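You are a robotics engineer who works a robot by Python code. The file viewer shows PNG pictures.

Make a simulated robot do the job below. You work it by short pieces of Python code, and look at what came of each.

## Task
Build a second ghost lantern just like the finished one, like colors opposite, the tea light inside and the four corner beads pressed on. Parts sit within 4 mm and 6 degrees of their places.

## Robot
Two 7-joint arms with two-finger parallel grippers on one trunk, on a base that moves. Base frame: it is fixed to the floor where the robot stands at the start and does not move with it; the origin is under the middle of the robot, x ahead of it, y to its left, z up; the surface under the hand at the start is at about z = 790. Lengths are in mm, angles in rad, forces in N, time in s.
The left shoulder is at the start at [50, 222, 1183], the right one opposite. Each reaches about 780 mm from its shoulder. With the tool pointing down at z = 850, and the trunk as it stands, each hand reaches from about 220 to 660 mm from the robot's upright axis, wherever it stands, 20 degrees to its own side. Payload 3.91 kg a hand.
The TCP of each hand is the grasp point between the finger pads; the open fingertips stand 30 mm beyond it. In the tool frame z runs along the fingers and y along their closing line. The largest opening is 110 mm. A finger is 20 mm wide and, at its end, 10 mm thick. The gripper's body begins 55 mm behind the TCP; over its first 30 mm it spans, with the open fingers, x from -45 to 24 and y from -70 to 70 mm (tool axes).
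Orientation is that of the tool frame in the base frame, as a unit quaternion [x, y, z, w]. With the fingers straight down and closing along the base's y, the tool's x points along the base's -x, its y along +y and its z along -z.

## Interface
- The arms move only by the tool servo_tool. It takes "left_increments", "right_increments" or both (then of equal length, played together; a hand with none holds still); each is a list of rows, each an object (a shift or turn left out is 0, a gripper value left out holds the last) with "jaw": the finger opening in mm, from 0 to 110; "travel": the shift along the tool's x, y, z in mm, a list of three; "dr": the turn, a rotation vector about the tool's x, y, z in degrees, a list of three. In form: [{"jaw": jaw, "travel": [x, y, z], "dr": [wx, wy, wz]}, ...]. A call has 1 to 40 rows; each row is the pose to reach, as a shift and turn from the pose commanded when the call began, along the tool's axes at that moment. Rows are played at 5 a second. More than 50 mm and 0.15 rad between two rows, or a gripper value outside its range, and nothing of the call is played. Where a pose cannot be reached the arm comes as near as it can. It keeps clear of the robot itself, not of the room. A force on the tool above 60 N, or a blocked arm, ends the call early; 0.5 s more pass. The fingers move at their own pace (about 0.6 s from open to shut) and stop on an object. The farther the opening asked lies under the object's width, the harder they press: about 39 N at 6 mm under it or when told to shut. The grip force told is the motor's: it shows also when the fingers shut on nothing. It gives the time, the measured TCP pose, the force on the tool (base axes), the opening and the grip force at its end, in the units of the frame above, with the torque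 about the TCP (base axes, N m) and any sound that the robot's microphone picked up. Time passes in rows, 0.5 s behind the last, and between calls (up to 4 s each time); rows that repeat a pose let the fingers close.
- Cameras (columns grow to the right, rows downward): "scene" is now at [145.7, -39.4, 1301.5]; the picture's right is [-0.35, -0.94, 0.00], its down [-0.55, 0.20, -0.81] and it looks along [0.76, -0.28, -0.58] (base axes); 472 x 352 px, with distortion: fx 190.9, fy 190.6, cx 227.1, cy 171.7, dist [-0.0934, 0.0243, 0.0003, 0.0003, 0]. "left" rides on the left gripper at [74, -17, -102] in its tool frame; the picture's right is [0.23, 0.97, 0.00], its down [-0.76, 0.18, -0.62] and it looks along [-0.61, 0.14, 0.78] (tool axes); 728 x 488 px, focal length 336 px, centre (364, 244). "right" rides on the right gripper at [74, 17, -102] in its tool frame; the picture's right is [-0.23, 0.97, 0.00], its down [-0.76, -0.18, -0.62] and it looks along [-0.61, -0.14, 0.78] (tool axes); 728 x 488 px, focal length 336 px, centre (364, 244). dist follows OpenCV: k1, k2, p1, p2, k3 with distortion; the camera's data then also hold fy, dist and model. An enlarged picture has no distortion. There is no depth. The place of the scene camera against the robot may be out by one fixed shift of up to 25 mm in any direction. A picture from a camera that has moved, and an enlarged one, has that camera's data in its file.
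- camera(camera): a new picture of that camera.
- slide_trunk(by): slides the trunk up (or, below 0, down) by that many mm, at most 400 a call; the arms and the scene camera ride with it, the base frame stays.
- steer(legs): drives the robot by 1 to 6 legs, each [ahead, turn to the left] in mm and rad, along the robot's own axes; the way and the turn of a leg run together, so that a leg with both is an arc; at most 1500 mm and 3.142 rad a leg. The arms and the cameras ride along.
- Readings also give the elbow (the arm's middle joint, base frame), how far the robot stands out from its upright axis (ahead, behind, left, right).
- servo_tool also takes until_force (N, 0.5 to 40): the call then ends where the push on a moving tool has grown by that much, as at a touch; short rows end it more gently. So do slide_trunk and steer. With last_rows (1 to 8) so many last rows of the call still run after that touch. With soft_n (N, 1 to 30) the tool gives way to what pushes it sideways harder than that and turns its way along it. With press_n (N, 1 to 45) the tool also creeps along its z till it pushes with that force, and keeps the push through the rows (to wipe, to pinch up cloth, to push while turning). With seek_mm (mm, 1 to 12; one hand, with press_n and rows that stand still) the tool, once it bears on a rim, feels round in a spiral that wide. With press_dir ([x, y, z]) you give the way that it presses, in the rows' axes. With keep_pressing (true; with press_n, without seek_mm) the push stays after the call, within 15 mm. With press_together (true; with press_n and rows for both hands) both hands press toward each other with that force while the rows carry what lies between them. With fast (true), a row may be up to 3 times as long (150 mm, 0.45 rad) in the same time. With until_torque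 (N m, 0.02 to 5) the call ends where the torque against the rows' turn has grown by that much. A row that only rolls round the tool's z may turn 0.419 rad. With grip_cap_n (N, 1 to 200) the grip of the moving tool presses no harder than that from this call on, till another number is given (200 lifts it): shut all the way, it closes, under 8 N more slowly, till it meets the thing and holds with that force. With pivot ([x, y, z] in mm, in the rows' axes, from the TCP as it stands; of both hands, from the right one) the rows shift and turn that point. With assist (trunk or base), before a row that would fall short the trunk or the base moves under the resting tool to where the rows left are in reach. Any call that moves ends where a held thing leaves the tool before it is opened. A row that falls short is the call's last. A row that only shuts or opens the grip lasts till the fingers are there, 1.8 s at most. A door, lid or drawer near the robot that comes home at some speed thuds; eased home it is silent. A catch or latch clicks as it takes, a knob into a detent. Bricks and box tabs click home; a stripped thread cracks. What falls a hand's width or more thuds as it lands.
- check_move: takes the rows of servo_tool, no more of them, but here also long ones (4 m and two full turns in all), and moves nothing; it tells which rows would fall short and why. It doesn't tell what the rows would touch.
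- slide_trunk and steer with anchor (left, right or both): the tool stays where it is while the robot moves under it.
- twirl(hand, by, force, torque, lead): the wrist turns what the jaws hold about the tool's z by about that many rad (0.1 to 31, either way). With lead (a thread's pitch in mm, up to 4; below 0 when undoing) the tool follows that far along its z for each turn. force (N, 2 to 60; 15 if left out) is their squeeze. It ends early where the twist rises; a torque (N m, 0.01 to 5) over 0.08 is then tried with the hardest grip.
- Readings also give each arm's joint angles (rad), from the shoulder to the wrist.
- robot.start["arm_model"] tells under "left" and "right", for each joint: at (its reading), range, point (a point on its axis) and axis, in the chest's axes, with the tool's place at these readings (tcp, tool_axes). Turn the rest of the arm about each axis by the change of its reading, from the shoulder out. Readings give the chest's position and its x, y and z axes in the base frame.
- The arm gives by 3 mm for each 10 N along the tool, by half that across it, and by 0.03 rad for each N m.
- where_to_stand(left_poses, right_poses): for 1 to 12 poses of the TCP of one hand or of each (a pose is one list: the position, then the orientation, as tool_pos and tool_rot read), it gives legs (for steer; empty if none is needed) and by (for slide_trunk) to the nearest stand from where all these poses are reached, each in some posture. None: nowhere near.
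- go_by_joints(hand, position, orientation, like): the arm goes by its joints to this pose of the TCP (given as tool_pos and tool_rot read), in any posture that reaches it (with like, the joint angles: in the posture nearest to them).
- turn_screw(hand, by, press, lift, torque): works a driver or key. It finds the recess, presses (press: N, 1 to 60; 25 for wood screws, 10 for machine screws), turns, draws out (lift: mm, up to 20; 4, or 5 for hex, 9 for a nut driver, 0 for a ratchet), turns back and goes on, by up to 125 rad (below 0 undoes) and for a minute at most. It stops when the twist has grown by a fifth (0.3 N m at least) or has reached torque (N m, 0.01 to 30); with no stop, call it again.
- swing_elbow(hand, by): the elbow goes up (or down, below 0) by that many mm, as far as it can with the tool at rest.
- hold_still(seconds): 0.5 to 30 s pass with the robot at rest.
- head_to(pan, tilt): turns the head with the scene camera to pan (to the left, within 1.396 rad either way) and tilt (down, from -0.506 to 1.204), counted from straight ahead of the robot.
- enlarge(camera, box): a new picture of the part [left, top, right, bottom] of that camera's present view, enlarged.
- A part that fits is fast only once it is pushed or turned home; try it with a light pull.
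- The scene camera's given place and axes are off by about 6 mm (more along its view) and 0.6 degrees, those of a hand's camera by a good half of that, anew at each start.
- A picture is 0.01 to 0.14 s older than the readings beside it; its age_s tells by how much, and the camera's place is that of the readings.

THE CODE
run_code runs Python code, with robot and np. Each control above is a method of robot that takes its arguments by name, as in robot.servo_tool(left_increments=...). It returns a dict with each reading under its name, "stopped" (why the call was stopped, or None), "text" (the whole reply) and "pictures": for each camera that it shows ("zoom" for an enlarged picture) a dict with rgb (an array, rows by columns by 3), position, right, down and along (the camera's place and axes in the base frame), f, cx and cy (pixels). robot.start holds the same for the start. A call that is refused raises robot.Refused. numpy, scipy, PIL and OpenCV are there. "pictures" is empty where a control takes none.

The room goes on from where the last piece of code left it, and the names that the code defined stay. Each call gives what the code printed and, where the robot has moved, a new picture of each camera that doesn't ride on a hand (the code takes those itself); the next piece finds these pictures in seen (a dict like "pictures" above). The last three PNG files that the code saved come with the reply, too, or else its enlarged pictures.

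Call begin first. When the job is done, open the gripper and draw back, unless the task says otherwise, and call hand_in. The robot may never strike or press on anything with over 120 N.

Request:
begin()

```text
The code runs in /workdir/runs/start0.
time: 0.0
left_tool_pos: [468.5, 195.0, 1142.7]
left_tool_rot: [-0.001, 1.0, 0.0, 0.0]
left_contact_force: [-0.1, 0.1, -0.2]
left_ft_torque: [0.0, 0.01, -0.01]
left_width: 110.2
left_grip_force: 0.0
left_joint angles: [1.864, 0.702, -1.496, 1.553, -1.344, 1.834, -2.25]
left_elbow: [276.8, 397.5, 1255.7]
right_tool_pos: [345.7, -208.0, 1131.1]
right_tool_rot: [0.0, 1.0, 0.0, 0.0]
right_contact_force: [-0.5, -0.2, 0.2]
right_ft_torque: [0.04, 0.01, 0.0]
right_width: 109.8
right_grip_force: 0.0
right_joint angles: [1.574, 0.911, -1.058, 2.096, -1.292, 2.011, -1.892]
right_elbow: [244.1, -444.4, 1191.0]
trunk travel left (down, up): [-425.0, 57.0]
robot x, y, heading: [-0.4, 0.6, 0.002]
stands out: [517.0, 293.0, 463.0, 515.0]
chest position: [0.2, -1.1, 1182.9]
chest axes: [[1.0, 0.0, 0.0], [0.0, 1.0, 0.0], [0.0, 0.0, 1.0]]
head pan, tilt: [-0.356, 0.621]
at 0 s; pictures: scene
```

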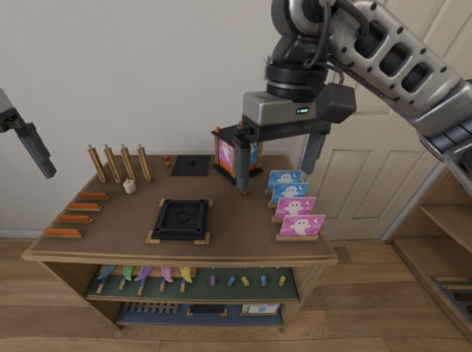

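```python
from PIL import Image
import numpy as np
def save(p,name):
    Image.fromarray(p['rgb']).save(name)
print(robot.start.keys())
print(robot.start['arm_model'])
r=robot.enlarge(camera='scene',box=[20,110,350,280]); print(r['text']); save(r['pictures']['zoom'],'z.png')
r=robot.camera(camera='left'); save(r['pictures']['left'],'l.png'); print({k:v for k,v in r['pictures']['left'].items() if k!='rgb'})
r=robot.camera(camera='right'); save(r['pictures']['right'],'r.png'); print({k:v for k,v in r['pictures']['right'].items() if k!='rgb'})
```

```text
dict_keys(['stopped', 'text', 'time', 'left_tool_pos', 'left_tool_rot', 'left_contact_force', 'left_ft_torque', 'left_width', 'left_grip_force', 'left_joint angles', 'left_elbow', 'right_tool_pos', 'right_tool_rot', 'right_contact_force', 'right_ft_torque', 'right_width', 'right_grip_force', 'right_joint angles', 'right_elbow', 'trunk travel left (down, up)', 'robot x, y, heading', 'stands out', 'chest position', 'chest axes', 'head pan, tilt', 'pictures', 'arm_model'])
{'left': {'at': [1.86401, 0.70092, -1.49627, 1.55369, -1.34425, 1.83452, -2.24921], 'range': [[-1.15192, 2.96706], [-0.40143, 2.56563], [-2.56563, 2.56563], [0.03491, 2.51327], [-2.86234, 2.86234], [-2.00713, 2.00713], [-3.00197, 3.00197]], 'point': [[50.0, 157.8, 0.0], [50.0, 222.2, 0.0], [115.3, 279.8, 19.7], [279.6, 398.9, 70.9], [350.0, 342.9, 99.3], [468.8, 195.8, 150.4], [468.7, 195.8, 95.4]], 'axis': [[0.0, -1.0, 0.0], [-0.289, 0.0, 0.9573], [-0.7316, -0.6449, -0.2209], [0.3342, -0.0569, -0.9408], [-0.6066, 0.7509, -0.2609], [0.7779, 0.6283, -0.0003], [0.0001, 0.0004, 1.0]], 'slides': [False, False, False, False, False, False, False], 'tcp': [468.7, 195.7, -39.6], 'tool_axes': [[-1.0, -0.0009, 0.0001], [-0.0009, 1.0, -0.0004], [-0.0001, -0.0004, -1.0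]]}, 'right': {'at': [1.57481, 0.91141, -1.05749, 2.09684, -1.29119, 2.00992, -1.89246], 'range': [[-1.15192, 2.96706], [-0.40143, 2.56563], [-2.56563, 2.56563], [0.03491, 2.51327], [-2.86234, 2.86234], [-2.00713, 2.00713], [-3.00197, 3.00197]], 'point': [[50.0, -157.8, 0.0], [50.0, -222.2, 0.0], [104.7, -292.8, 0.2], [246.1, -446.8, 10.6], [289.9, -376.0, 54.8], [345.9, -207.8, 138.2], [346.0, -207.8, 83.2]], 'axis': [[0.0, -1.0, 0.0], [0.004, 0.0, -1.0], [0.6127, -0.7903, 0.0025], [-0.3915, -0.3008, 0.8696], [0.286, 0.8584, 0.4258], [-0.9487, 0.3163, -0.0004], [0.0006, 0.0005, -1.0]], 'slides': [False, False, False, False, False, False, False], 'tcp': [346.0, -207.8, -51.8], 'tool_axes': [[-1.0, 0.0001, -0.0006], [0.0001, 1.0, 0.0005], [0.0006, 0.0005, -1.0]]}}
1.32 times; it has an f, cx and cy of its own
{'position': array([ 394.9,  178.2, 1245.8]), 'right': array([-2.269e-01,  9.739e-01,  4.000e-04]), 'down': array([0.7629, 0.1774, 0.6217]), 'along': array([ 0.6054,  0.1414, -0.7833]), 'f': 335.7, 'cx': 364.0, 'cy': 244.0, 'age_s': 0.037}
{'position': array([ 272.8, -189.5, 1233.9]), 'right': array([2.266e-01, 9.740e-01, 5.000e-04]), 'down': array([ 0.7613, -0.1775,  0.6237]), 'along': array([ 0.6075, -0.141 , -0.7817]), 'f': 335.7, 'cx': 364.0, 'cy': 244.0, 'age_s': 0.028}
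at 0 s; pictures: z.png, l.png, r.png
```

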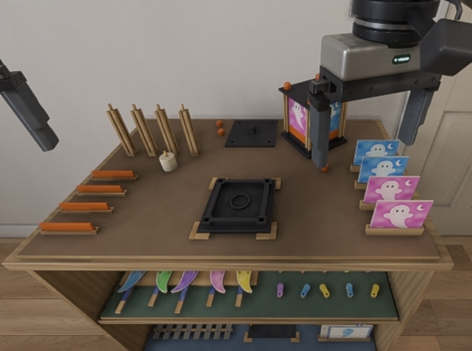

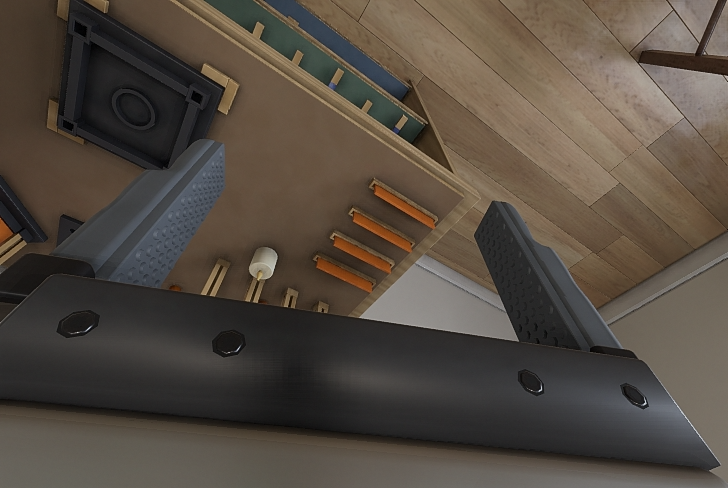

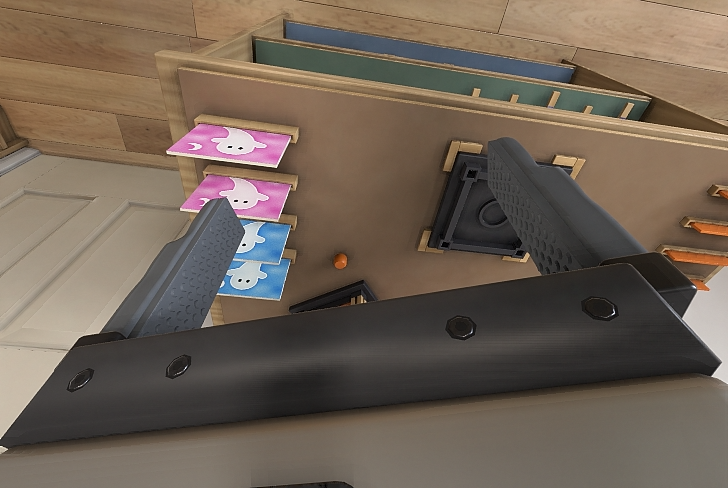

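```python
def zoom(cam,box,name):
    r=robot.enlarge(camera=cam,box=box); p=r['pictures']['zoom']; save(p,name); return p
z1=zoom('scene',[200,115,290,200],'z1.png')
z2=zoom('scene',[135,180,225,255],'z2.png')
z3=zoom('scene',[75,135,165,205],'z3.png')
print(z1['rgb'].shape,{k:v for k,v in z1.items() if k!='rgb'})
```

```text
(351, 472, 3) {'position': array([ 145.7,  -39.4, 1301.5]), 'right': array([-0.3491, -0.9371,  0.    ]), 'down': array([-0.5451,  0.203 , -0.8134]), 'along': array([ 0.7623, -0.2839, -0.5817]), 'f': 774.5, 'cx': 161.4, 'cy': 234.5, 'age_s': 0.04}
at 0 s; pictures: z1.png, z2.png, z3.png
```

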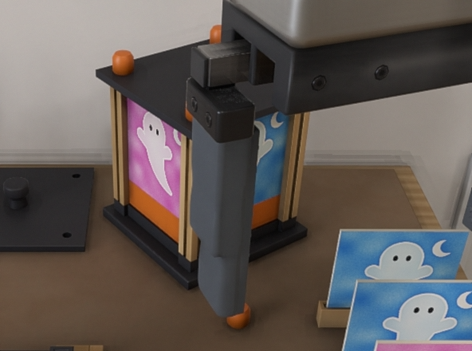

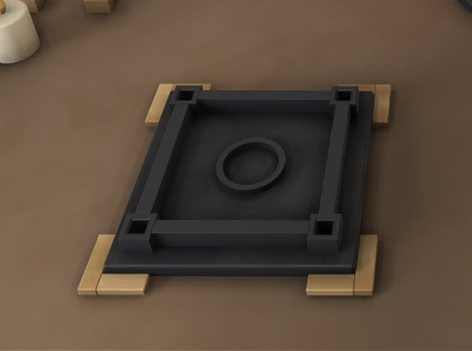

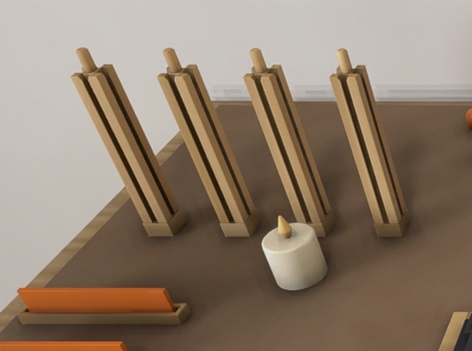

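```python
from scipy.spatial.transform import Rotation as Rot
import cv2
np.set_printoptions(precision=2,suppress=True,linewidth=160)
def ray(p,u,v):
    if 'dist' in p and p.get('dist') is not None:
        K=np.array([[p['f'],0,p['cx']],[0,p.get('fy',p['f']),p['cy']],[0,0,1.]])
        x,y=cv2.undistortPoints(np.array([[[u,v]]],float),K,np.array(p['dist'],float))[0,0]
    else:
        x=(u-p['cx'])/p['f']; y=(v-p['cy'])/p['f']
    d=np.array(p['along'])+x*np.array(p['right'])+y*np.array(p['down'])
    return np.array(p['position'],float),d/np.linalg.norm(d)
def onz(p,u,v,z):
    o,d=ray(p,u,v); return o+d*(z-o[2])/d[2]
def proj(p,X):
    d=np.array(X,float)-p['position']
    z=d@p['along']; return np.array([p['cx']+p['f']*(d@p['right'])/z,p['cy']+p['f']*(d@p['down'])/z])
def tri(obs):
    A=np.zeros((3,3));b=np.zeros(3)
    for p,u,v in obs:
        o,d=ray(p,u,v);M=np.eye(3)-np.outer(d,d);A+=M;b+=M@o
    X=np.linalg.solve(A,b)
    return X,[np.round(proj(p,X)-[u,v],1) for p,u,v in obs]
s0=robot.start['pictures']['scene']; print({k:v for k,v in s0.items() if k!='rgb'})
for n,(u,v) in dict(tFL=(22,256),tFR=(338,259),tBR=(288,155),tBL=(108,155),tea=(131,192),lid=(190,166),panF=(297,238),railF=(63,236),bead=(244,192)).items():
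    print(n,onz(s0,u,v,790))
for u,v in [(138,226),(323,227),(344,96),(185,95),(251,164)]: print(onz(z2,u,v,810))
for u,v in [(163,230),(235,230),(390,230)]: print(onz(z3,u,v,795))
```

```text
{'position': array([ 145.7,  -39.4, 1301.5]), 'right': array([-0.35, -0.94,  0.  ]), 'down': array([-0.55,  0.2 , -0.81]), 'along': array([ 0.76, -0.28, -0.58]), 'f': 190.9, 'cx': 227.1, 'cy': 171.7, 'fy': 190.6, 'dist': array([-0.09,  0.02,  0.  ,  0.  ,  0.  ]), 'model': 'radial', 'age_s': 0.04}
tFL [622.57 442.31 790.  ]
tFR [ 297.09 -437.77  790.  ]
tBR [ 846.27 -645.36  790.  ]
tBL [1191.4   267.07  790.  ]
tea [819.38 129.85 790.  ]
lid [ 922.92 -137.78  790.  ]
panF [ 402.6  -369.79  790.  ]
railF [663.78 342.92 790.  ]
bead [ 660.81 -303.64  790.  ]
[573.13  35.05 810.  ]
[527.72 -84.46 810.  ]
[ 646.84 -129.9   810.  ]
[693.03  -9.2  810.  ]
[601.52 -47.32 810.  ]
[932.18 247.23 795.  ]
[909.5  186.35 795.  ]
[860.68  55.29 795.  ]
at 0 s; pictures: none, as the robot has not moved
```

```python
r=robot.head_to(pan=-0.356,tilt=1.2); print(r['text']); print(r['pictures'].keys())
a=robot.camera(camera='scene')['pictures']['scene']
robot.head_to(pan=0.9,tilt=0.8); b=robot.camera(camera='scene')['pictures']['scene']
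robot.head_to(pan=-1.3,tilt=0.8); c=robot.camera(camera='scene')['pictures']['scene']
for p,n in ((a,'a'),(b,'b'),(c,'c')): Image.fromarray(p['rgb']).resize((944,704),Image.LANCZOS).save(n+'.png')
robot.head_to(pan=-0.356,tilt=0.62)
```

```text
time: 1.4
left_tool_pos: [468.5, 195.1, 1142.7]
left_tool_rot: [-0.001, 1.0, 0.0, 0.0]
left_contact_force: [-0.5, -0.7, -0.1]
left_ft_torque: [0.0, 0.01, -0.01]
left_width: 110.2
left_grip_force: 0.1
left_joint angles: [1.864, 0.702, -1.496, 1.553, -1.344, 1.834, -2.25]
left_elbow: [276.8, 397.5, 1255.7]
right_tool_pos: [345.7, -208.0, 1131.1]
right_tool_rot: [0.0, 1.0, 0.0, 0.0]
right_contact_force: [-0.9, 0.0, -0.2]
right_ft_torque: [-0.02, 0.0, 0.01]
right_width: 109.8
right_grip_force: 0.0
right_joint angles: [1.574, 0.911, -1.058, 2.096, -1.292, 2.011, -1.892]
right_elbow: [244.1, -444.4, 1191.0]
trunk travel left (down, up): [-425.0, 57.0]
robot x, y, heading: [-0.4, 0.6, 0.002]
stands out: [517.0, 293.0, 463.0, 515.0]
chest position: [0.2, -1.1, 1182.9]
chest axes: [[1.0, 0.0, 0.0], [0.0, 1.0, 0.0], [0.0, 0.0, 1.0]]
head pan, tilt: [-0.356, 1.199]
dict_keys([])
at 7 s; pictures: scene, a.png, b.png, c.png
```

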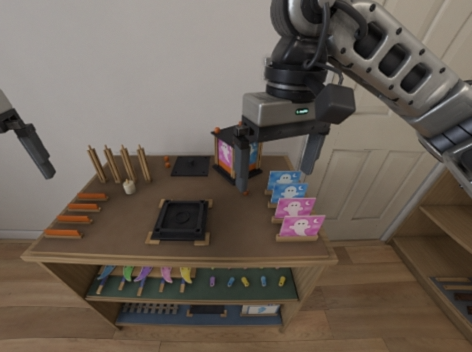

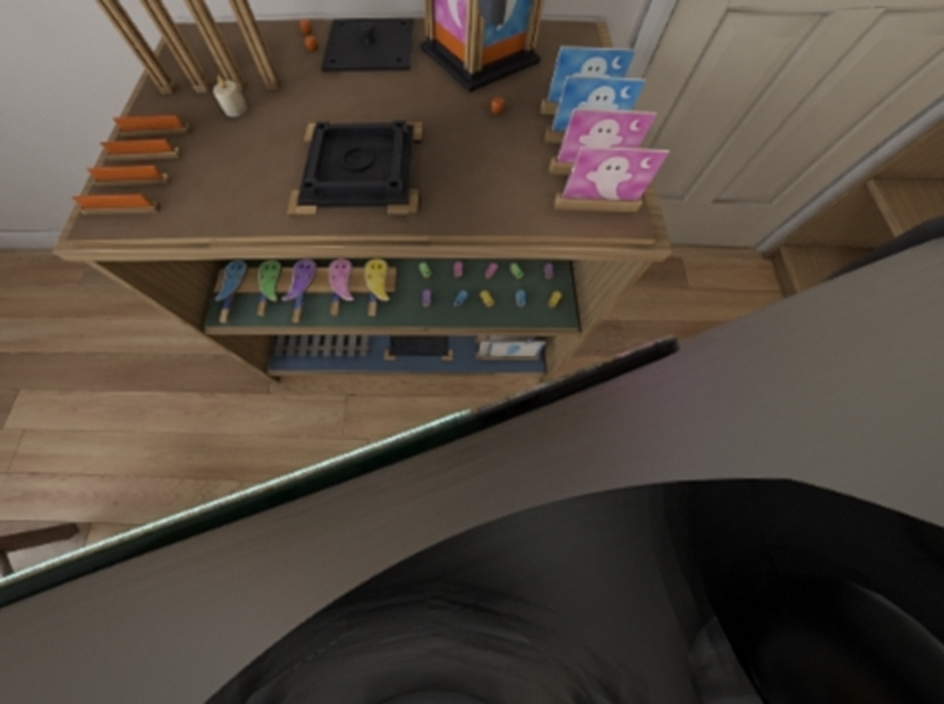

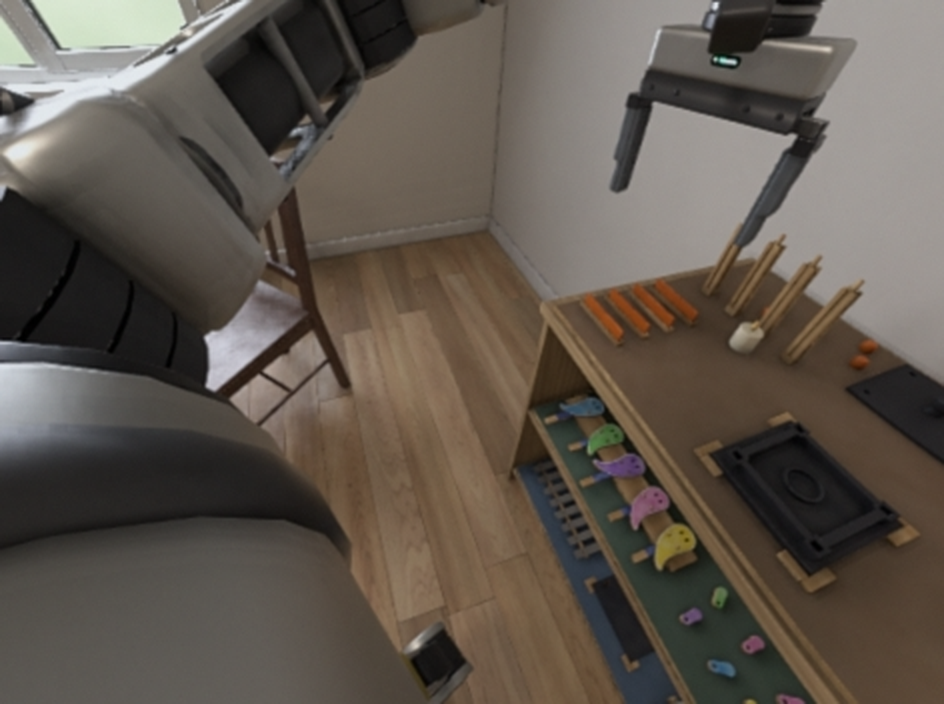

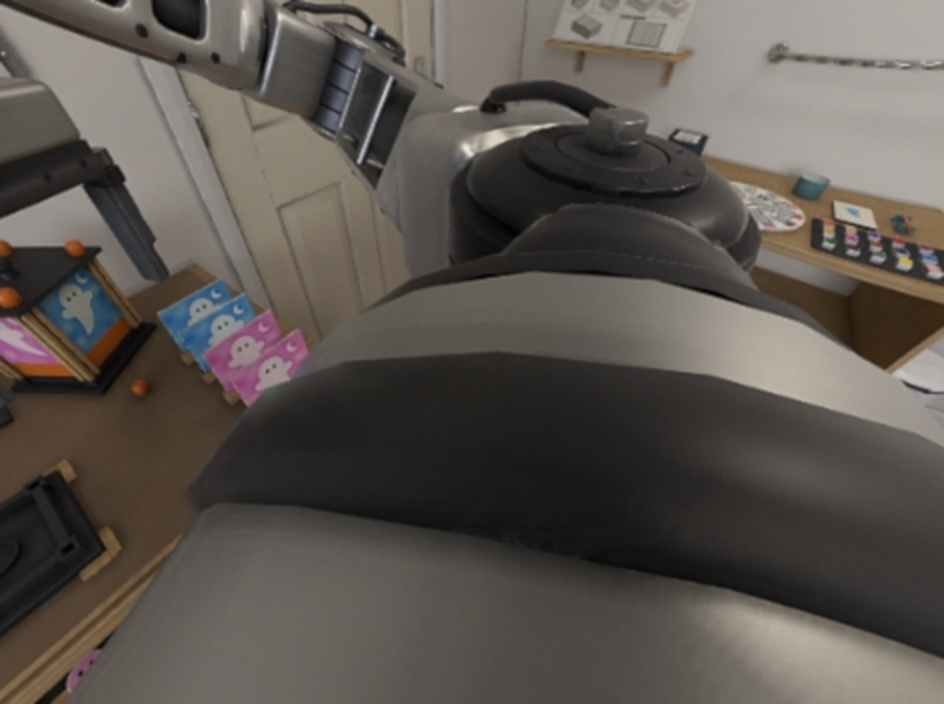

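```python
S={'last':robot.start}
def upd(r):
    if 'left_tool_pos' in r: S['last']=r
    return r
def pose(h,r=None):
    r=r or S['last']; return np.array(r[h+'_tool_pos'],float),Rot.from_quat(r[h+'_tool_rot'])
def brief(r,h):
    p,R=pose(h,r)
    print(h,'t',r['time'],'pos',p,'F',np.array(r[h+'_contact_force']),'T',np.array(r[h+'_ft_torque']),'w',r[h+'_width'],'g',r[h+'_grip_force'],'stop',r['stopped'])
def rows_to(h,pos,R=None,jaw=None,step=35,rstep=0.11,n=None,frm=None):
    p0,R0=frm or pose(h)
    if R is None:R=R0
    d=R0.inv().apply(np.array(pos,float)-p0); w=(R0.inv()*R).as_rotvec()
    n=n or int(max(1,np.ceil(np.linalg.norm(d)/step),np.ceil(np.linalg.norm(w)/rstep)))
    rows=[]
    for i in range(1,n+1):
        row={'travel':(d*i/n).tolist(),'dr':np.degrees(w*i/n).tolist()}
        if jaw is not None: row['jaw']=float(jaw)
        rows.append(row)
    return rows
def mv(h,pos,R=None,jaw=None,step=35,rstep=0.11,n=None,quiet=False,**kw):
    rows=rows_to(h,pos,R,jaw,step,rstep,n)
    r=upd(robot.servo_tool(**{h+'_increments':rows},**kw))
    if not quiet: brief(r,h)
    return r
def chk(h,pos,R=None):
    r=robot.check_move(**{h+'_increments':rows_to(h,pos,R)}); print(r['text']); return r
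def cam(c,name=None):
    p=robot.camera(camera=c)['pictures'][c]
    if name: save(p,name)
    return p
DOWN=Rot.from_quat([0,1,0,0])
def ori(yaw=0,tilt=0,roll=0):
    # yaw about base z; tilt>0: fingers lean ahead (away from the camera side); roll about the horizontal ahead axis
    return Rot.from_euler('z',yaw)*Rot.from_euler('x',roll)*Rot.from_euler('y',-tilt)*DOWN
upd(robot.hold_still(seconds=0.5))
print(ori(0,0.5).apply([0,0,1]))
chk('left',[380,195,1120],ori(0,-0.6))
```

```text
[ 0.48  0.   -0.88]
every row is in reach
at 8 s; pictures: scene
```

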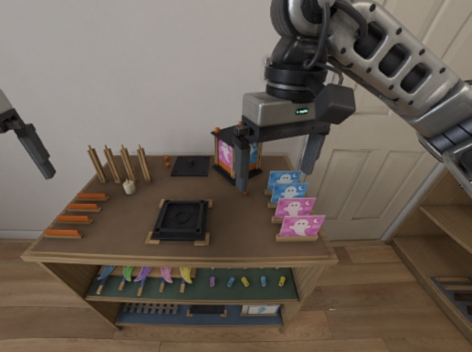

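```python
mv('left',[380,195,1120],ori(0,-0.6))
pl=cam('left','l.png')
```

```text
left t 9.6 pos [ 379.1  195.7 1122.1] F [-0.7 -0.1 -0.2] T [0.03 0.02 0.01] w 110.2 g 0.1 stop None
at 10 s; pictures: scene, l.png
```

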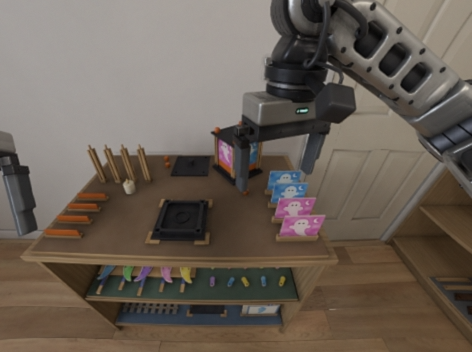

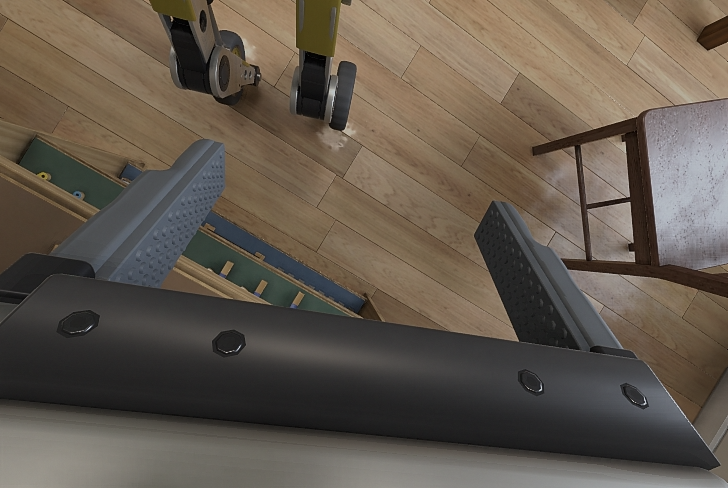

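```python
for u,v,z in [(340,128,20),(225,102,20),(190,85,300),(313,115,300),(545,150,0),(560,265,0)]: print(onz(pl,u,v,z))
r=mv('left',[330,230,1100],ori(0.3,-0.95)); print(r['text'])
pl2=cam('left','l.png')
```

```text
[ 54.58 188.08  20.  ]
[  56.02 -208.91   20.  ]
[ 106.7  -212.36  300.  ]
[110.08 107.31 300.  ]
[-45.83 993.     0.  ]
[ 388.8  1166.94    0.  ]
left t 11.0 pos [ 331.3  230.5 1100.1] F [ 0.1 -0.2 -0.1] T [-0.02 -0.04 -0.01] w 110.2 g 0.0 stop None
time: 11.0
left_tool_pos: [331.3, 230.5, 1100.1]
left_tool_rot: [-0.134, 0.88, -0.069, -0.451]
left_contact_force: [0.1, -0.2, -0.1]
left_ft_torque: [-0.02, -0.04, -0.01]
left_width: 110.2
left_grip_force: 0.0
left_joint angles: [1.965, 0.867, -2.046, 1.616, -0.522, 1.93, -2.089]
left_elbow: [242.8, 439.1, 1253.8]
right_tool_pos: [345.7, -208.0, 1131.1]
right_tool_rot: [0.0, 1.0, 0.0, 0.0]
right_contact_force: [0.3, -0.1, -0.6]
right_ft_torque: [0.03, 0.0, -0.02]
right_width: 109.8
right_grip_force: 0.0
right_joint angles: [1.573, 0.913, -1.058, 2.098, -1.293, 2.009, -1.894]
right_elbow: [245.7, -446.1, 1194.9]
left joints allow a turn about the tool's z of: [1.047, -5.236]
trunk travel left (down, up): [-425.0, 57.0]
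robot x, y, heading: [-0.4, 0.6, 0.002]
stands out: [535.0, 293.0, 509.0, 516.0]
chest position: [0.4, -0.1, 1184.5]
chest axes: [[1.0, 0.0, 0.0], [0.0, 1.0, 0.0], [0.0, 0.0, 1.0]]
head pan, tilt: [-0.358, 0.618]
at 11 s; pictures: scene, l.png
```

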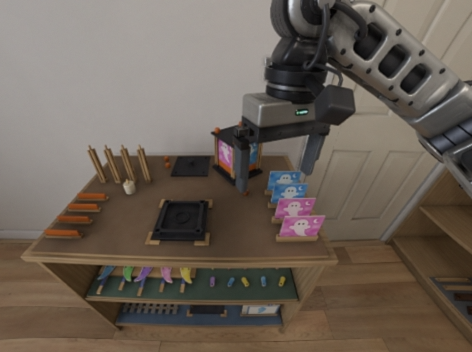

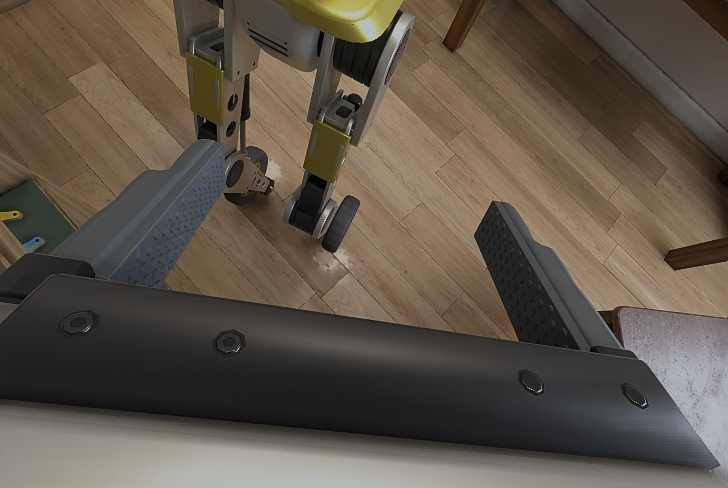

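```python
print(tri([(pl,297,47),(pl2,305,167)]))
print(tri([(pl,335,55),(pl2,337,180)]))
print(tri([(pl,340,128),(pl2,331,252)]))
for h,s in (('left',1),('right',-1)):
    chk(h,[120,s*480,1000],ori(s*0.8,0))
```

```text
(array([ 65.46,  74.47, 564.7 ]), [array([ 0.1, -0.4]), array([-0.2,  0.3])])
(array([ 72.56, 149.26, 591.07]), [array([ 0.5, -1.2]), array([-0.8,  0.8])])
(array([ 43.55, 189.01, -40.49]), [array([-0.2,  1.3]), array([ 0.5, -1.1])])
every row is in reach
every row is in reach
at 11 s; pictures: scene
```

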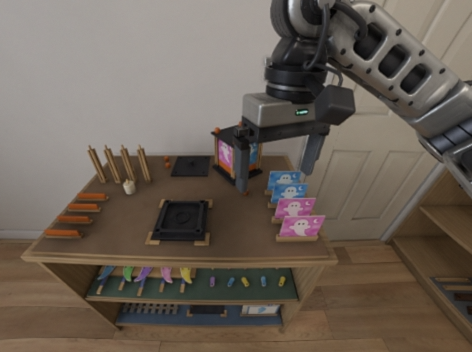

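```python
for h,s in (('left',1),('right',-1)):
    c=chk(h,[40,s*600,1080],ori(s*1.2,0))
```

```text
left hand would fall short: row 5, 6, 7, 8, 9, 10, 11, 12, 13, 14 (row 5: joint 3, 6 at its end (1 is at the shoulder); short by 18.0 mm and 0.052 rad; another posture of the arm reaches the last pose; with assist the robot looks for a place from which the rows are in reach)
every row is in reach
at 11 s; pictures: scene
```

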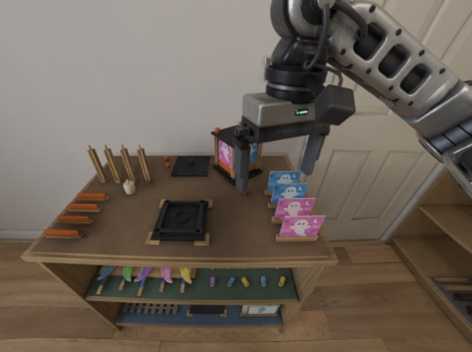

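```python
mv('left',[400,300,1100],ori(0.3,0))
r=mv('right',[40,-600,1080],ori(-1.2,0))
c=chk('left',[40,600,1080],ori(1.2,0))
if 'every row' in c['text']:
    r=mv('left',[40,600,1080],ori(1.2,0))
print(r['text'])
z=zoom('scene',[140,110,340,260],'z1.png')
z=zoom('scene',[200,115,290,200],'z2.png')
```

```text
left t 13.2 pos [ 400.3  299.7 1098.5] F [ 0.5 -0.1  0.6] T [0.01 0.02 0.01] w 110.2 g 0.0 stop None
right t 16.8 pos [  40.1 -601.9 1078.6] F [ 0.4  0.2 -0.3] T [ 0.01 -0.01 -0.02] w 109.8 g 0.0 stop None
every row is in reach
left t 20.2 pos [  40.3  599.2 1081.2] F [1.3 0.5 0.5] T [ 0.01  0.01 -0.05] w 110.2 g 0.1 stop None
time: 20.2
left_tool_pos: [40.3, 599.2, 1081.2]
left_tool_rot: [-0.564, 0.826, -0.001, -0.001]
left_contact_force: [1.3, 0.5, 0.5]
left_ft_torque: [0.01, 0.01, -0.05]
left_width: 110.2
left_grip_force: 0.1
left_joint angles: [1.506, 2.485, -1.272, 1.831, -1.45, 1.808, -2.576]
left_elbow: [-173.0, 420.0, 1201.2]
right_tool_pos: [40.1, -602.2, 1078.1]
right_tool_rot: [0.564, 0.826, -0.001, 0.001]
right_contact_force: [0.2, 0.0, 0.3]
right_ft_torque: [0.0, 0.03, -0.03]
right_width: 109.8
right_grip_force: 0.0
right_joint angles: [1.408, 2.51, -1.292, 1.829, -1.396, 1.709, -2.594]
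right_elbow: [-174.1, -412.4, 1225.4]
left joints allow a turn about the tool's z of: [0.349, -5.585]
trunk travel left (down, up): [-425.0, 57.0]
robot x, y, heading: [-0.4, 0.6, 0.002]
stands out: [293.0, 293.0, 648.0, 649.0]
chest position: [0.3, 1.0, 1181.2]
chest axes: [[1.0, 0.0, -0.0001], [0.0, 1.0, 0.0], [0.0001, 0.0, 1.0]]
head pan, tilt: [-0.358, 0.618]
at 20 s; pictures: scene, z1.png, z2.png
```

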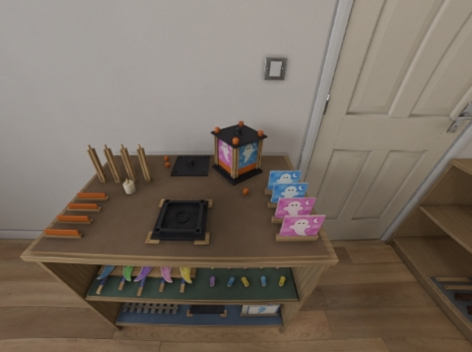

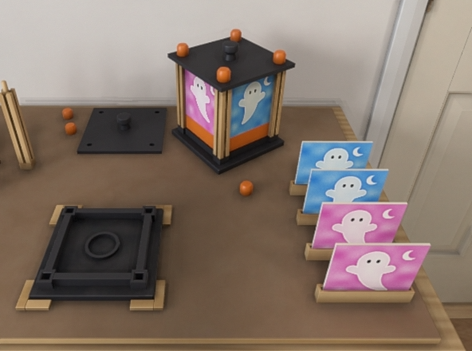

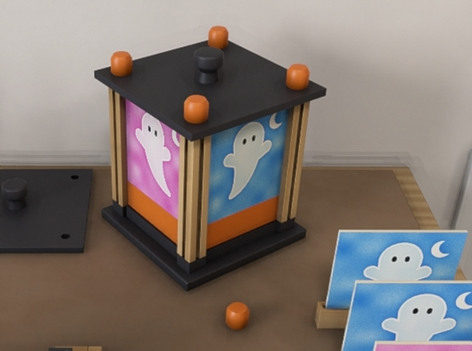

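```python
TH=-0.354
mv('left',[330,330,1130],ori(0.2,0))
mv('right',[330,-330,1130],ori(-0.2,0))
mv('left',[400,150,1130],ori(TH,0))
mv('right',[300,-330,1130],ori(TH,0))
pa=cam('left','l.png'); pb=cam('right','r.png')
```

```text
left t 23.0 pos [ 330.2  330.9 1127.7] F [-0.6  0.1 -0.2] T [-0.01  0.02  0.  ] w 110.2 g 0.1 stop None
right t 25.8 pos [ 329.9 -326.7 1132.2] F [ 0.7 -0.6 -0.4] T [0.01 0.01 0.  ] w 109.8 g 0.2 stop None
left t 27.5 pos [ 402.8  151.1 1132.2] F [-0.4 -0.5  0.4] T [ 0.01 -0.01 -0.01] w 110.2 g 0.0 stop None
right t 28.2 pos [ 300.2 -331.5 1131.9] F [-0.5 -1.3 -0.2] T [-0.02 -0.02 -0.04] w 109.8 g 0.1 stop None
at 28 s; pictures: scene, l.png, r.png
```

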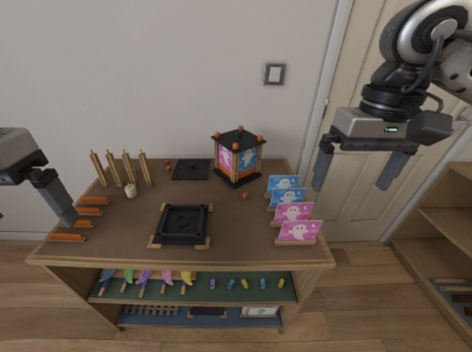

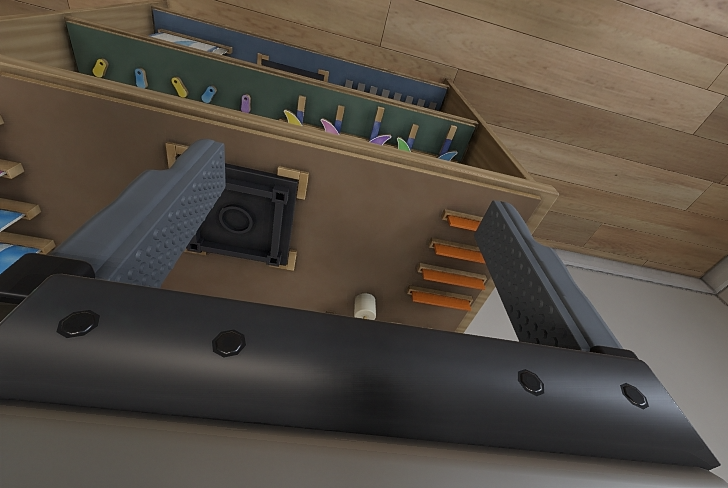

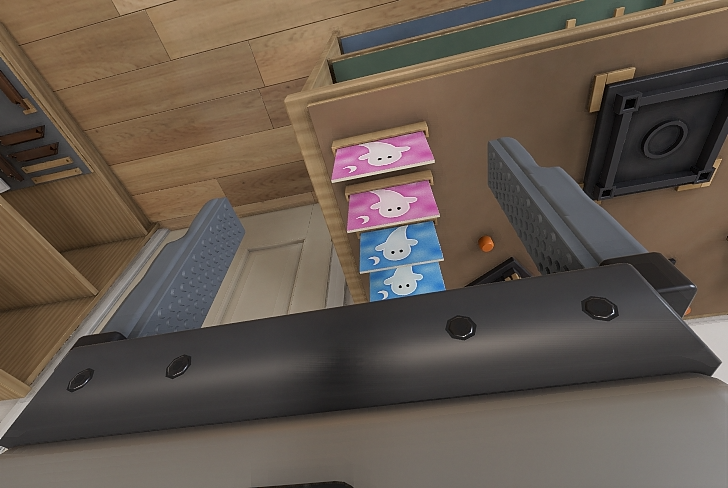

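```python
def toT(p,th=None):
    th=TH if th is None else th
    return Rot.from_euler('z',-th).apply(p)
def fromT(p,th=None):
    th=TH if th is None else th
    return Rot.from_euler('z',th).apply(p)
X,e=tri([(pa,280,196),(pb,630,103)]);print(X,e) # not same socket necessarily
X,e=tri([(pa,236,219),(pb,665,139)]);print('ring',X,toT(X),e)
X,e=tri([(pa,168,143),(pb,597,74)]);print('bracket',X,toT(X),e)
for z in (780,790):
    A=onz(pa,557,191,z);B=onz(pb,286,98,z);print(z,toT(A),toT(B),np.arctan2(A[0]-B[0],A[1]-B[1]))
print(S['last']['text'])
```

```text
[605.31 -31.05 697.03] [array([-0.2, -7.8]), array([2.8, 8.6])]
ring [578.88 -63.29 824.96] [564.92 141.3  824.96] [array([ 0.1, -1.3]), array([0.4, 1.4])]
bracket [ 460.43 -115.06  811.91] [471.77  51.68 811.91] [array([-0.2, -2.2]), array([0.5, 2.4])]
780 [435.13 608.28 780.  ] [ 419.51 -314.18  780.  ] 0.3709287446141679
790 [431.08 600.69 790.  ] [ 417.37 -311.43  790.  ] 0.3690244058422069
time: 28.2
left_tool_pos: [402.3, 151.2, 1132.4]
left_tool_rot: [0.176, 0.984, -0.002, 0.001]
left_contact_force: [-0.1, 0.5, 0.4]
left_ft_torque: [-0.02, 0.02, 0.0]
left_width: 110.2
left_grip_force: 0.0
left_joint angles: [1.775, 0.723, -1.417, 1.878, -1.33, 1.792, -2.3]
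left_elbow: [281.6, 402.6, 1254.1]
right_tool_pos: [300.2, -331.5, 1131.9]
right_tool_rot: [0.176, 0.984, 0.001, 0.001]
right_contact_force: [-0.5, -1.3, -0.2]
right_ft_torque: [-0.02, -0.02, -0.04]
right_width: 109.8
right_grip_force: 0.1
right_joint angles: [1.346, 1.419, -0.859, 2.213, -1.292, 1.977, -1.948]
right_elbow: [111.6, -511.3, 1200.3]
right joints allow a turn about the tool's z of: [4.887, -1.047]
trunk travel left (down, up): [-444.0, 38.0]
robot x, y, heading: [-0.4, 0.6, 0.002]
stands out: [449.0, 293.0, 467.0, 580.0]
chest position: [-0.3, -0.4, 1202.0]
chest axes: [[1.0, 0.0, 0.0001], [0.0, 1.0, 0.0], [-0.0001, 0.0, 1.0]]
head pan, tilt: [-0.358, 0.618]
at 28 s; pictures: none, as the robot has not moved
```

```python
TH=-0.362
mv('left',[330,250,1130],ori(0,0)); mv('right',[330,-250,1130],ori(0,0))
def goto(Xt,Yt,head):
    x,y,h=S['last']['robot x, y, heading']
    t=fromT([Xt,Yt,0]); d=t[:2]-[x,y]; a=np.arctan2(d[1],d[0]); L=np.linalg.norm(d)
    da=(a-h+np.pi)%(2*np.pi)-np.pi
    if abs(da)>np.pi/2: da=(da+2*np.pi)%(2*np.pi)-np.pi; L=-L
    legs=[[0,float(da)],[float(L),0],[0,float(TH+head-h-da)]]
    print(legs)
    r=upd(robot.steer(legs=legs)); x,y,h=r['robot x, y, heading']; print(r['stopped'],toT([x,y,0]),h-TH); return r
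r=goto(80,160,0); print(r['text'])
robot.head_to(pan=0,tilt=0.75)
```

```text
left t 29.5 pos [ 328.4  248.2 1127.7] F [ 0.5 -0.2 -0.2] T [ 0.02  0.03 -0.02] w 110.2 g 0.0 stop None
right t 30.7 pos [ 329.4 -251.1 1129.9] F [ 0.3  0.4 -0.8] T [0.   0.01 0.01] w 109.8 g 0.0 stop None
[[0, 0.7391647684397888], [178.7740030883535, 0], [0, -1.1031647684397887]]
None [ 83.48 163.57   0.  ] 0.021999999999999964
time: 36.9
left_tool_pos: [528.7, 245.9, 1127.7]
left_tool_rot: [0.171, 0.985, 0.0, 0.001]
left_contact_force: [0.7, -0.3, -0.1]
left_ft_torque: [0.02, 0.02, 0.03]
left_width: 110.2
left_grip_force: 0.0
left_joint angles: [1.77, 1.155, -1.37, 2.204, -1.274, 1.827, -2.047]
left_elbow: [473.8, 518.9, 1241.0]
right_tool_pos: [361.0, -223.0, 1128.5]
right_tool_rot: [0.171, 0.985, 0.003, 0.0]
right_contact_force: [0.3, 0.6, 0.6]
right_ft_torque: [0.02, -0.01, 0.0]
right_width: 109.8
right_grip_force: 0.1
right_joint angles: [1.372, 1.077, -0.902, 2.199, -1.344, 2.018, -1.997]
right_elbow: [168.9, -394.9, 1190.2]
trunk travel left (down, up): [-450.0, 33.0]
robot x, y, heading: [136.0, 123.4, -0.34]
stands out: [374.0, 293.0, 550.0, 547.0]
chest position: [134.7, 123.6, 1207.8]
chest axes: [[0.942, -0.3356, 0.0], [0.3356, 0.942, -0.0003], [0.0001, 0.0003, 1.0]]
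head pan, tilt: [-0.358, 0.618]
at 38 s; pictures: scene
```

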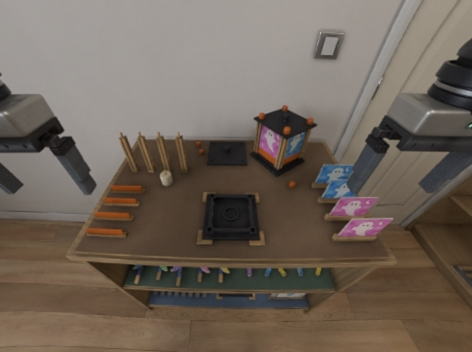

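```python
RT=Rot.from_euler('z',TH)
def pose(h,r=None):
    r=r or S['last']; return RT.inv().apply(np.array(r[h+'_tool_pos'],float)),RT.inv()*Rot.from_quat(r[h+'_tool_rot'])
def force(h,r=None):
    r=r or S['last']; return RT.inv().apply(np.array(r[h+'_contact_force'],float))
def torque(h,r=None):
    r=r or S['last']; return RT.inv().apply(np.array(r[h+'_ft_torque'],float))
def ypr(R):
    a=(R*DOWN.inv()).as_euler('ZXY'); return np.array([a[0],-a[2],a[1]])
def brief(r,h):
    p,R=pose(h,r)
    print(h,'t',r['time'],'pos',p,'ytr',np.round(ypr(R),3).tolist(),'F',force(h,r),'T',torque(h,r),'w',r[h+'_width'],'g',r[h+'_grip_force'],'stop',r['stopped'])
def picT(p):
    q=dict(p)
    for k in ('position','right','down','along'): q[k]=RT.inv().apply(np.array(p[k],float))
    return q
def cam(c,name=None):
    r=robot.camera(camera=c); p=picT(r['pictures'][c]); p['cam']=c
    if c!='scene': p['tool']=pose(c)
    if name: save(p,name)
    return p
def zoom(c,box,name=None):
    r=robot.enlarge(camera=c,box=[int(b) for b in box]); p=picT(r['pictures']['zoom']); p['cam']=c
    if c!='scene': p['tool']=pose(c)
    if name: save(p,name)
    return p
print(robot.camera(camera='left').keys())
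brief(S['last'],'left')
chk('left',[560,200,1080],ori(0,-0.3))
```

```text
dict_keys(['stopped', 'text', 'taken', 'pictures'])
left t 36.9 pos [ 407.35  417.2  1127.7 ] ytr [0.018, 0.002, 0.0] F [ 0.76 -0.03 -0.1 ] T [0.01 0.03 0.03] w 110.2 g 0.0 stop None
every row is in reach
at 38 s; pictures: scene
```

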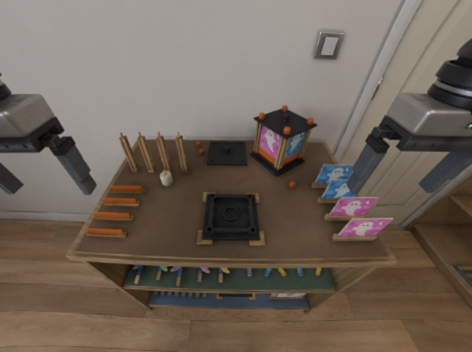

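```python
L=[]
mv('left',[560,200,1060],ori(0,-0.3)); L.append(cam('left','a.png'))
mv('left',[620,400,1100],ori(0,-0.0)); L.append(cam('left','b.png'))
mv('left',[680,240,1100],ori(0,0.1)); L.append(cam('left','c.png'))
```

```text
left t 40.3 pos [ 561.26  200.25 1057.7 ] ytr [0.002, -0.3, 0.002] F [-0.14 -0.48 -0.4 ] T [0.04 0.01 0.03] w 110.2 g 0.1 stop None
left t 42.2 pos [ 617.35  400.28 1101.4 ] ytr [0.0, 0.001, -0.008] F [ 0.11 -0.28  0.  ] T [-0.    0.01  0.  ] w 110.2 g 0.0 stop None
left t 43.7 pos [ 680.06  239.78 1101.4 ] ytr [-0.0, 0.097, 0.006] F [ 0.06  0.13 -0.6 ] T [-0.04  0.    0.03] w 110.2 g 0.1 stop None
at 44 s; pictures: scene, a.png, b.png, c.png
```

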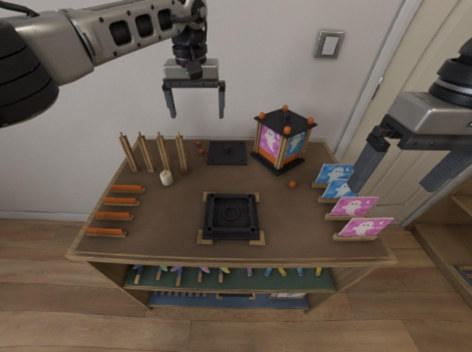

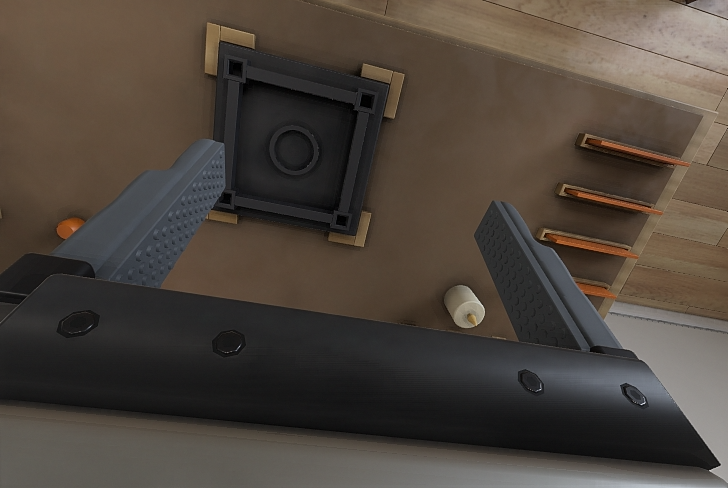

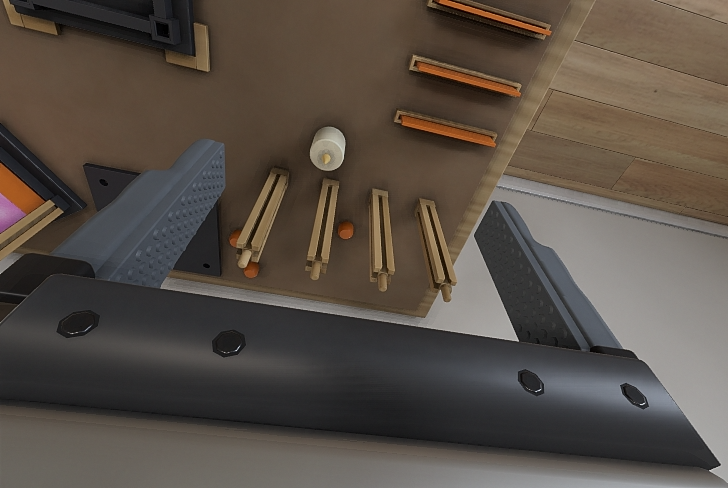

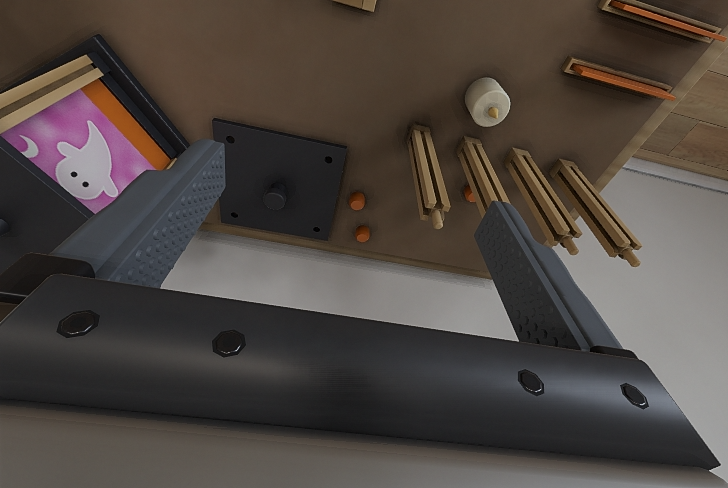

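```python
za=zoom('left',[200,100,400,260],'a.png'); print(za['rgb'].shape,za['f'])
zb=zoom('left',[390,110,510,240],'b.png')
zc=zoom('left',[330,175,400,255],'c.png')
```

```text
(488, 728, 3) 1024.0
at 44 s; pictures: a.png, b.png, c.png
```

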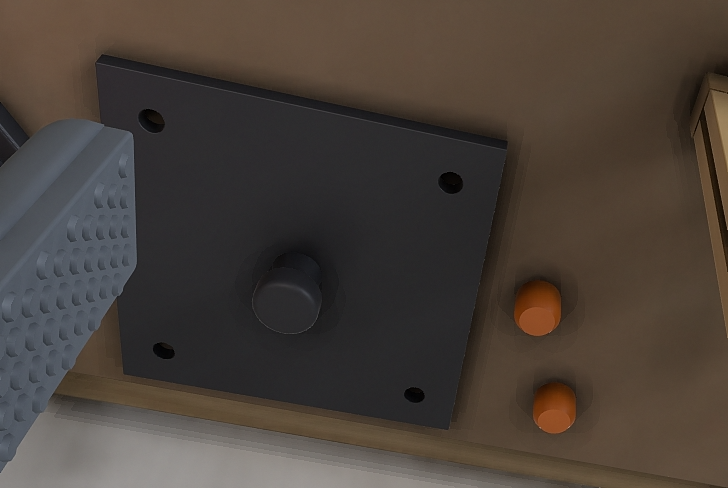

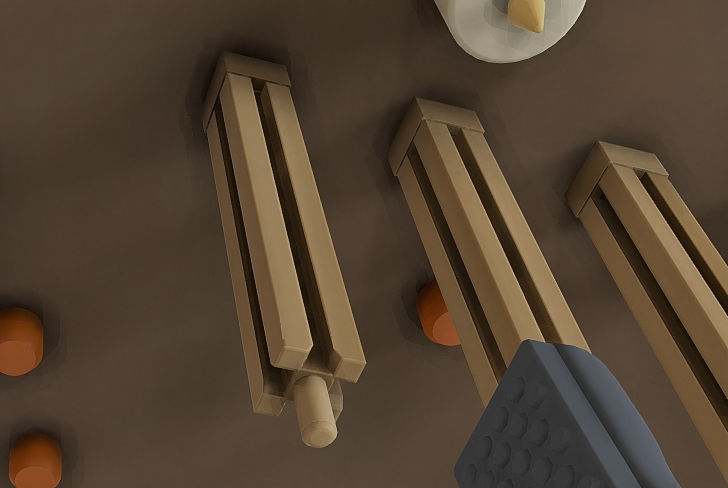

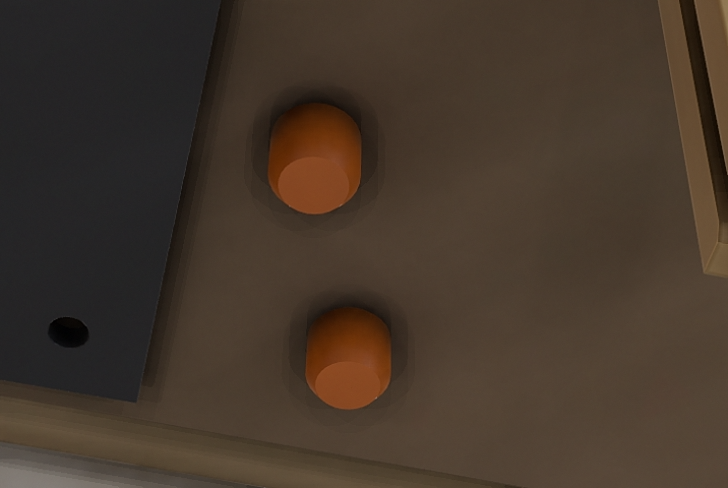

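```python
def mount(p):
    t,R=p['tool']; return R.inv().apply(p['position']-t),R.inv().apply(np.array([p['right'],p['down'],p['along']]))
for p in L: print(mount(p)[0],np.round(mount(p)[1],4).tolist())
MN={}
def orth(M):
    U,_,Vt=np.linalg.svd(M); return U@Vt
MN['left']=(np.mean([mount(p)[0] for p in L],0),orth(np.mean([mount(p)[1] for p in L],0)))
c0,A0=MN['left']; MN['right']=(c0*[1,-1,1],np.array([A0[0]*[-1,1,-1],A0[1]*[1,-1,1],A0[2]*[1,-1,1]]))
def lookpos(h,X,R,dist,px=(355,150)):
    c,A=MN[h]; d=A[2]+A[0]*(px[0]-364)/335.7+A[1]*(px[1]-244)/335.7; d/=np.linalg.norm(d)
    return np.array(X,float)-R.apply(c+d*dist)
def ok(h,pos,R):
    return 'every row' in robot.check_move(**{h+'_increments':rows_to(h,pos,R)})['text']
def zoomat(h,pts,margin=8,name=None,minw=122):
    p=cam(h); uv=np.array([proj(p,X) for X in pts]); lo=uv.min(0)-margin; hi=uv.max(0)+margin
    c=(lo+hi)/2; W,H=p['rgb'].shape[1],p['rgb'].shape[0]
    w=max(hi[0]-lo[0],(hi[1]-lo[1])*W/H,minw*W/728); hh=w*H/W
    box=[c[0]-w/2,c[1]-hh/2,c[0]+w/2,c[1]+hh/2]
    box=[max(0,box[0]),max(0,box[1]),min(W,box[2]),min(H,box[3])]
    return zoom(h,box,name)
B0=np.array([572,150,810.])
corn=[B0+[a*92,b*92,0] for a in (-1,1) for b in (-1,1)]
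CL=[]
for i,(yaw,tilt,dist) in enumerate([(0,-0.3,300),(-0.8,-0.1,300),(-1.5,0.2,300)]):
    R=ori(yaw,tilt); pos=lookpos('left',B0,R,dist)
    print(pos,ok('left',pos,R))
    if ok('left',pos,R):
        mv('left',pos,R); CL.append(zoomat('left',corn,name='abc'[i]+'.png'))
```

```text
[  73.46  -17.5  -103.44] [[0.2275, 0.9738, -0.0027], [-0.7616, 0.1762, -0.6237], [-0.6067, 0.1441, 0.7817]]
[  72.65  -17.24 -102.57] [[0.2261, 0.9741, -0.0021], [-0.7618, 0.1754, -0.6236], [-0.6071, 0.1425, 0.7818]]
[  72.42  -17.14 -101.26] [[0.2285, 0.9735, 0.0008], [-0.7616, 0.1793, -0.6228], [-0.6064, 0.1416, 0.7824]]
[582.71 147.92 988.63] True
left t 45.3 pos [582.36 147.07 984.9 ] ytr [0.0, -0.296, -0.001] F [-0.57  0.1   0.5 ] T [-0.   -0.04  0.06] w 110.2 g 0.0 stop None
[553.1  166.48 987.2 ] True
left t 47.2 pos [553.24 168.34 989.  ] ytr [-0.807, -0.103, -0.004] F [-0.02 -0.22 -1.  ] T [0.03 0.   0.  ] w 110.2 g 0.0 stop None
[564.53 225.9  971.9 ] False
at 47 s; pictures: scene, a.png, b.png
```

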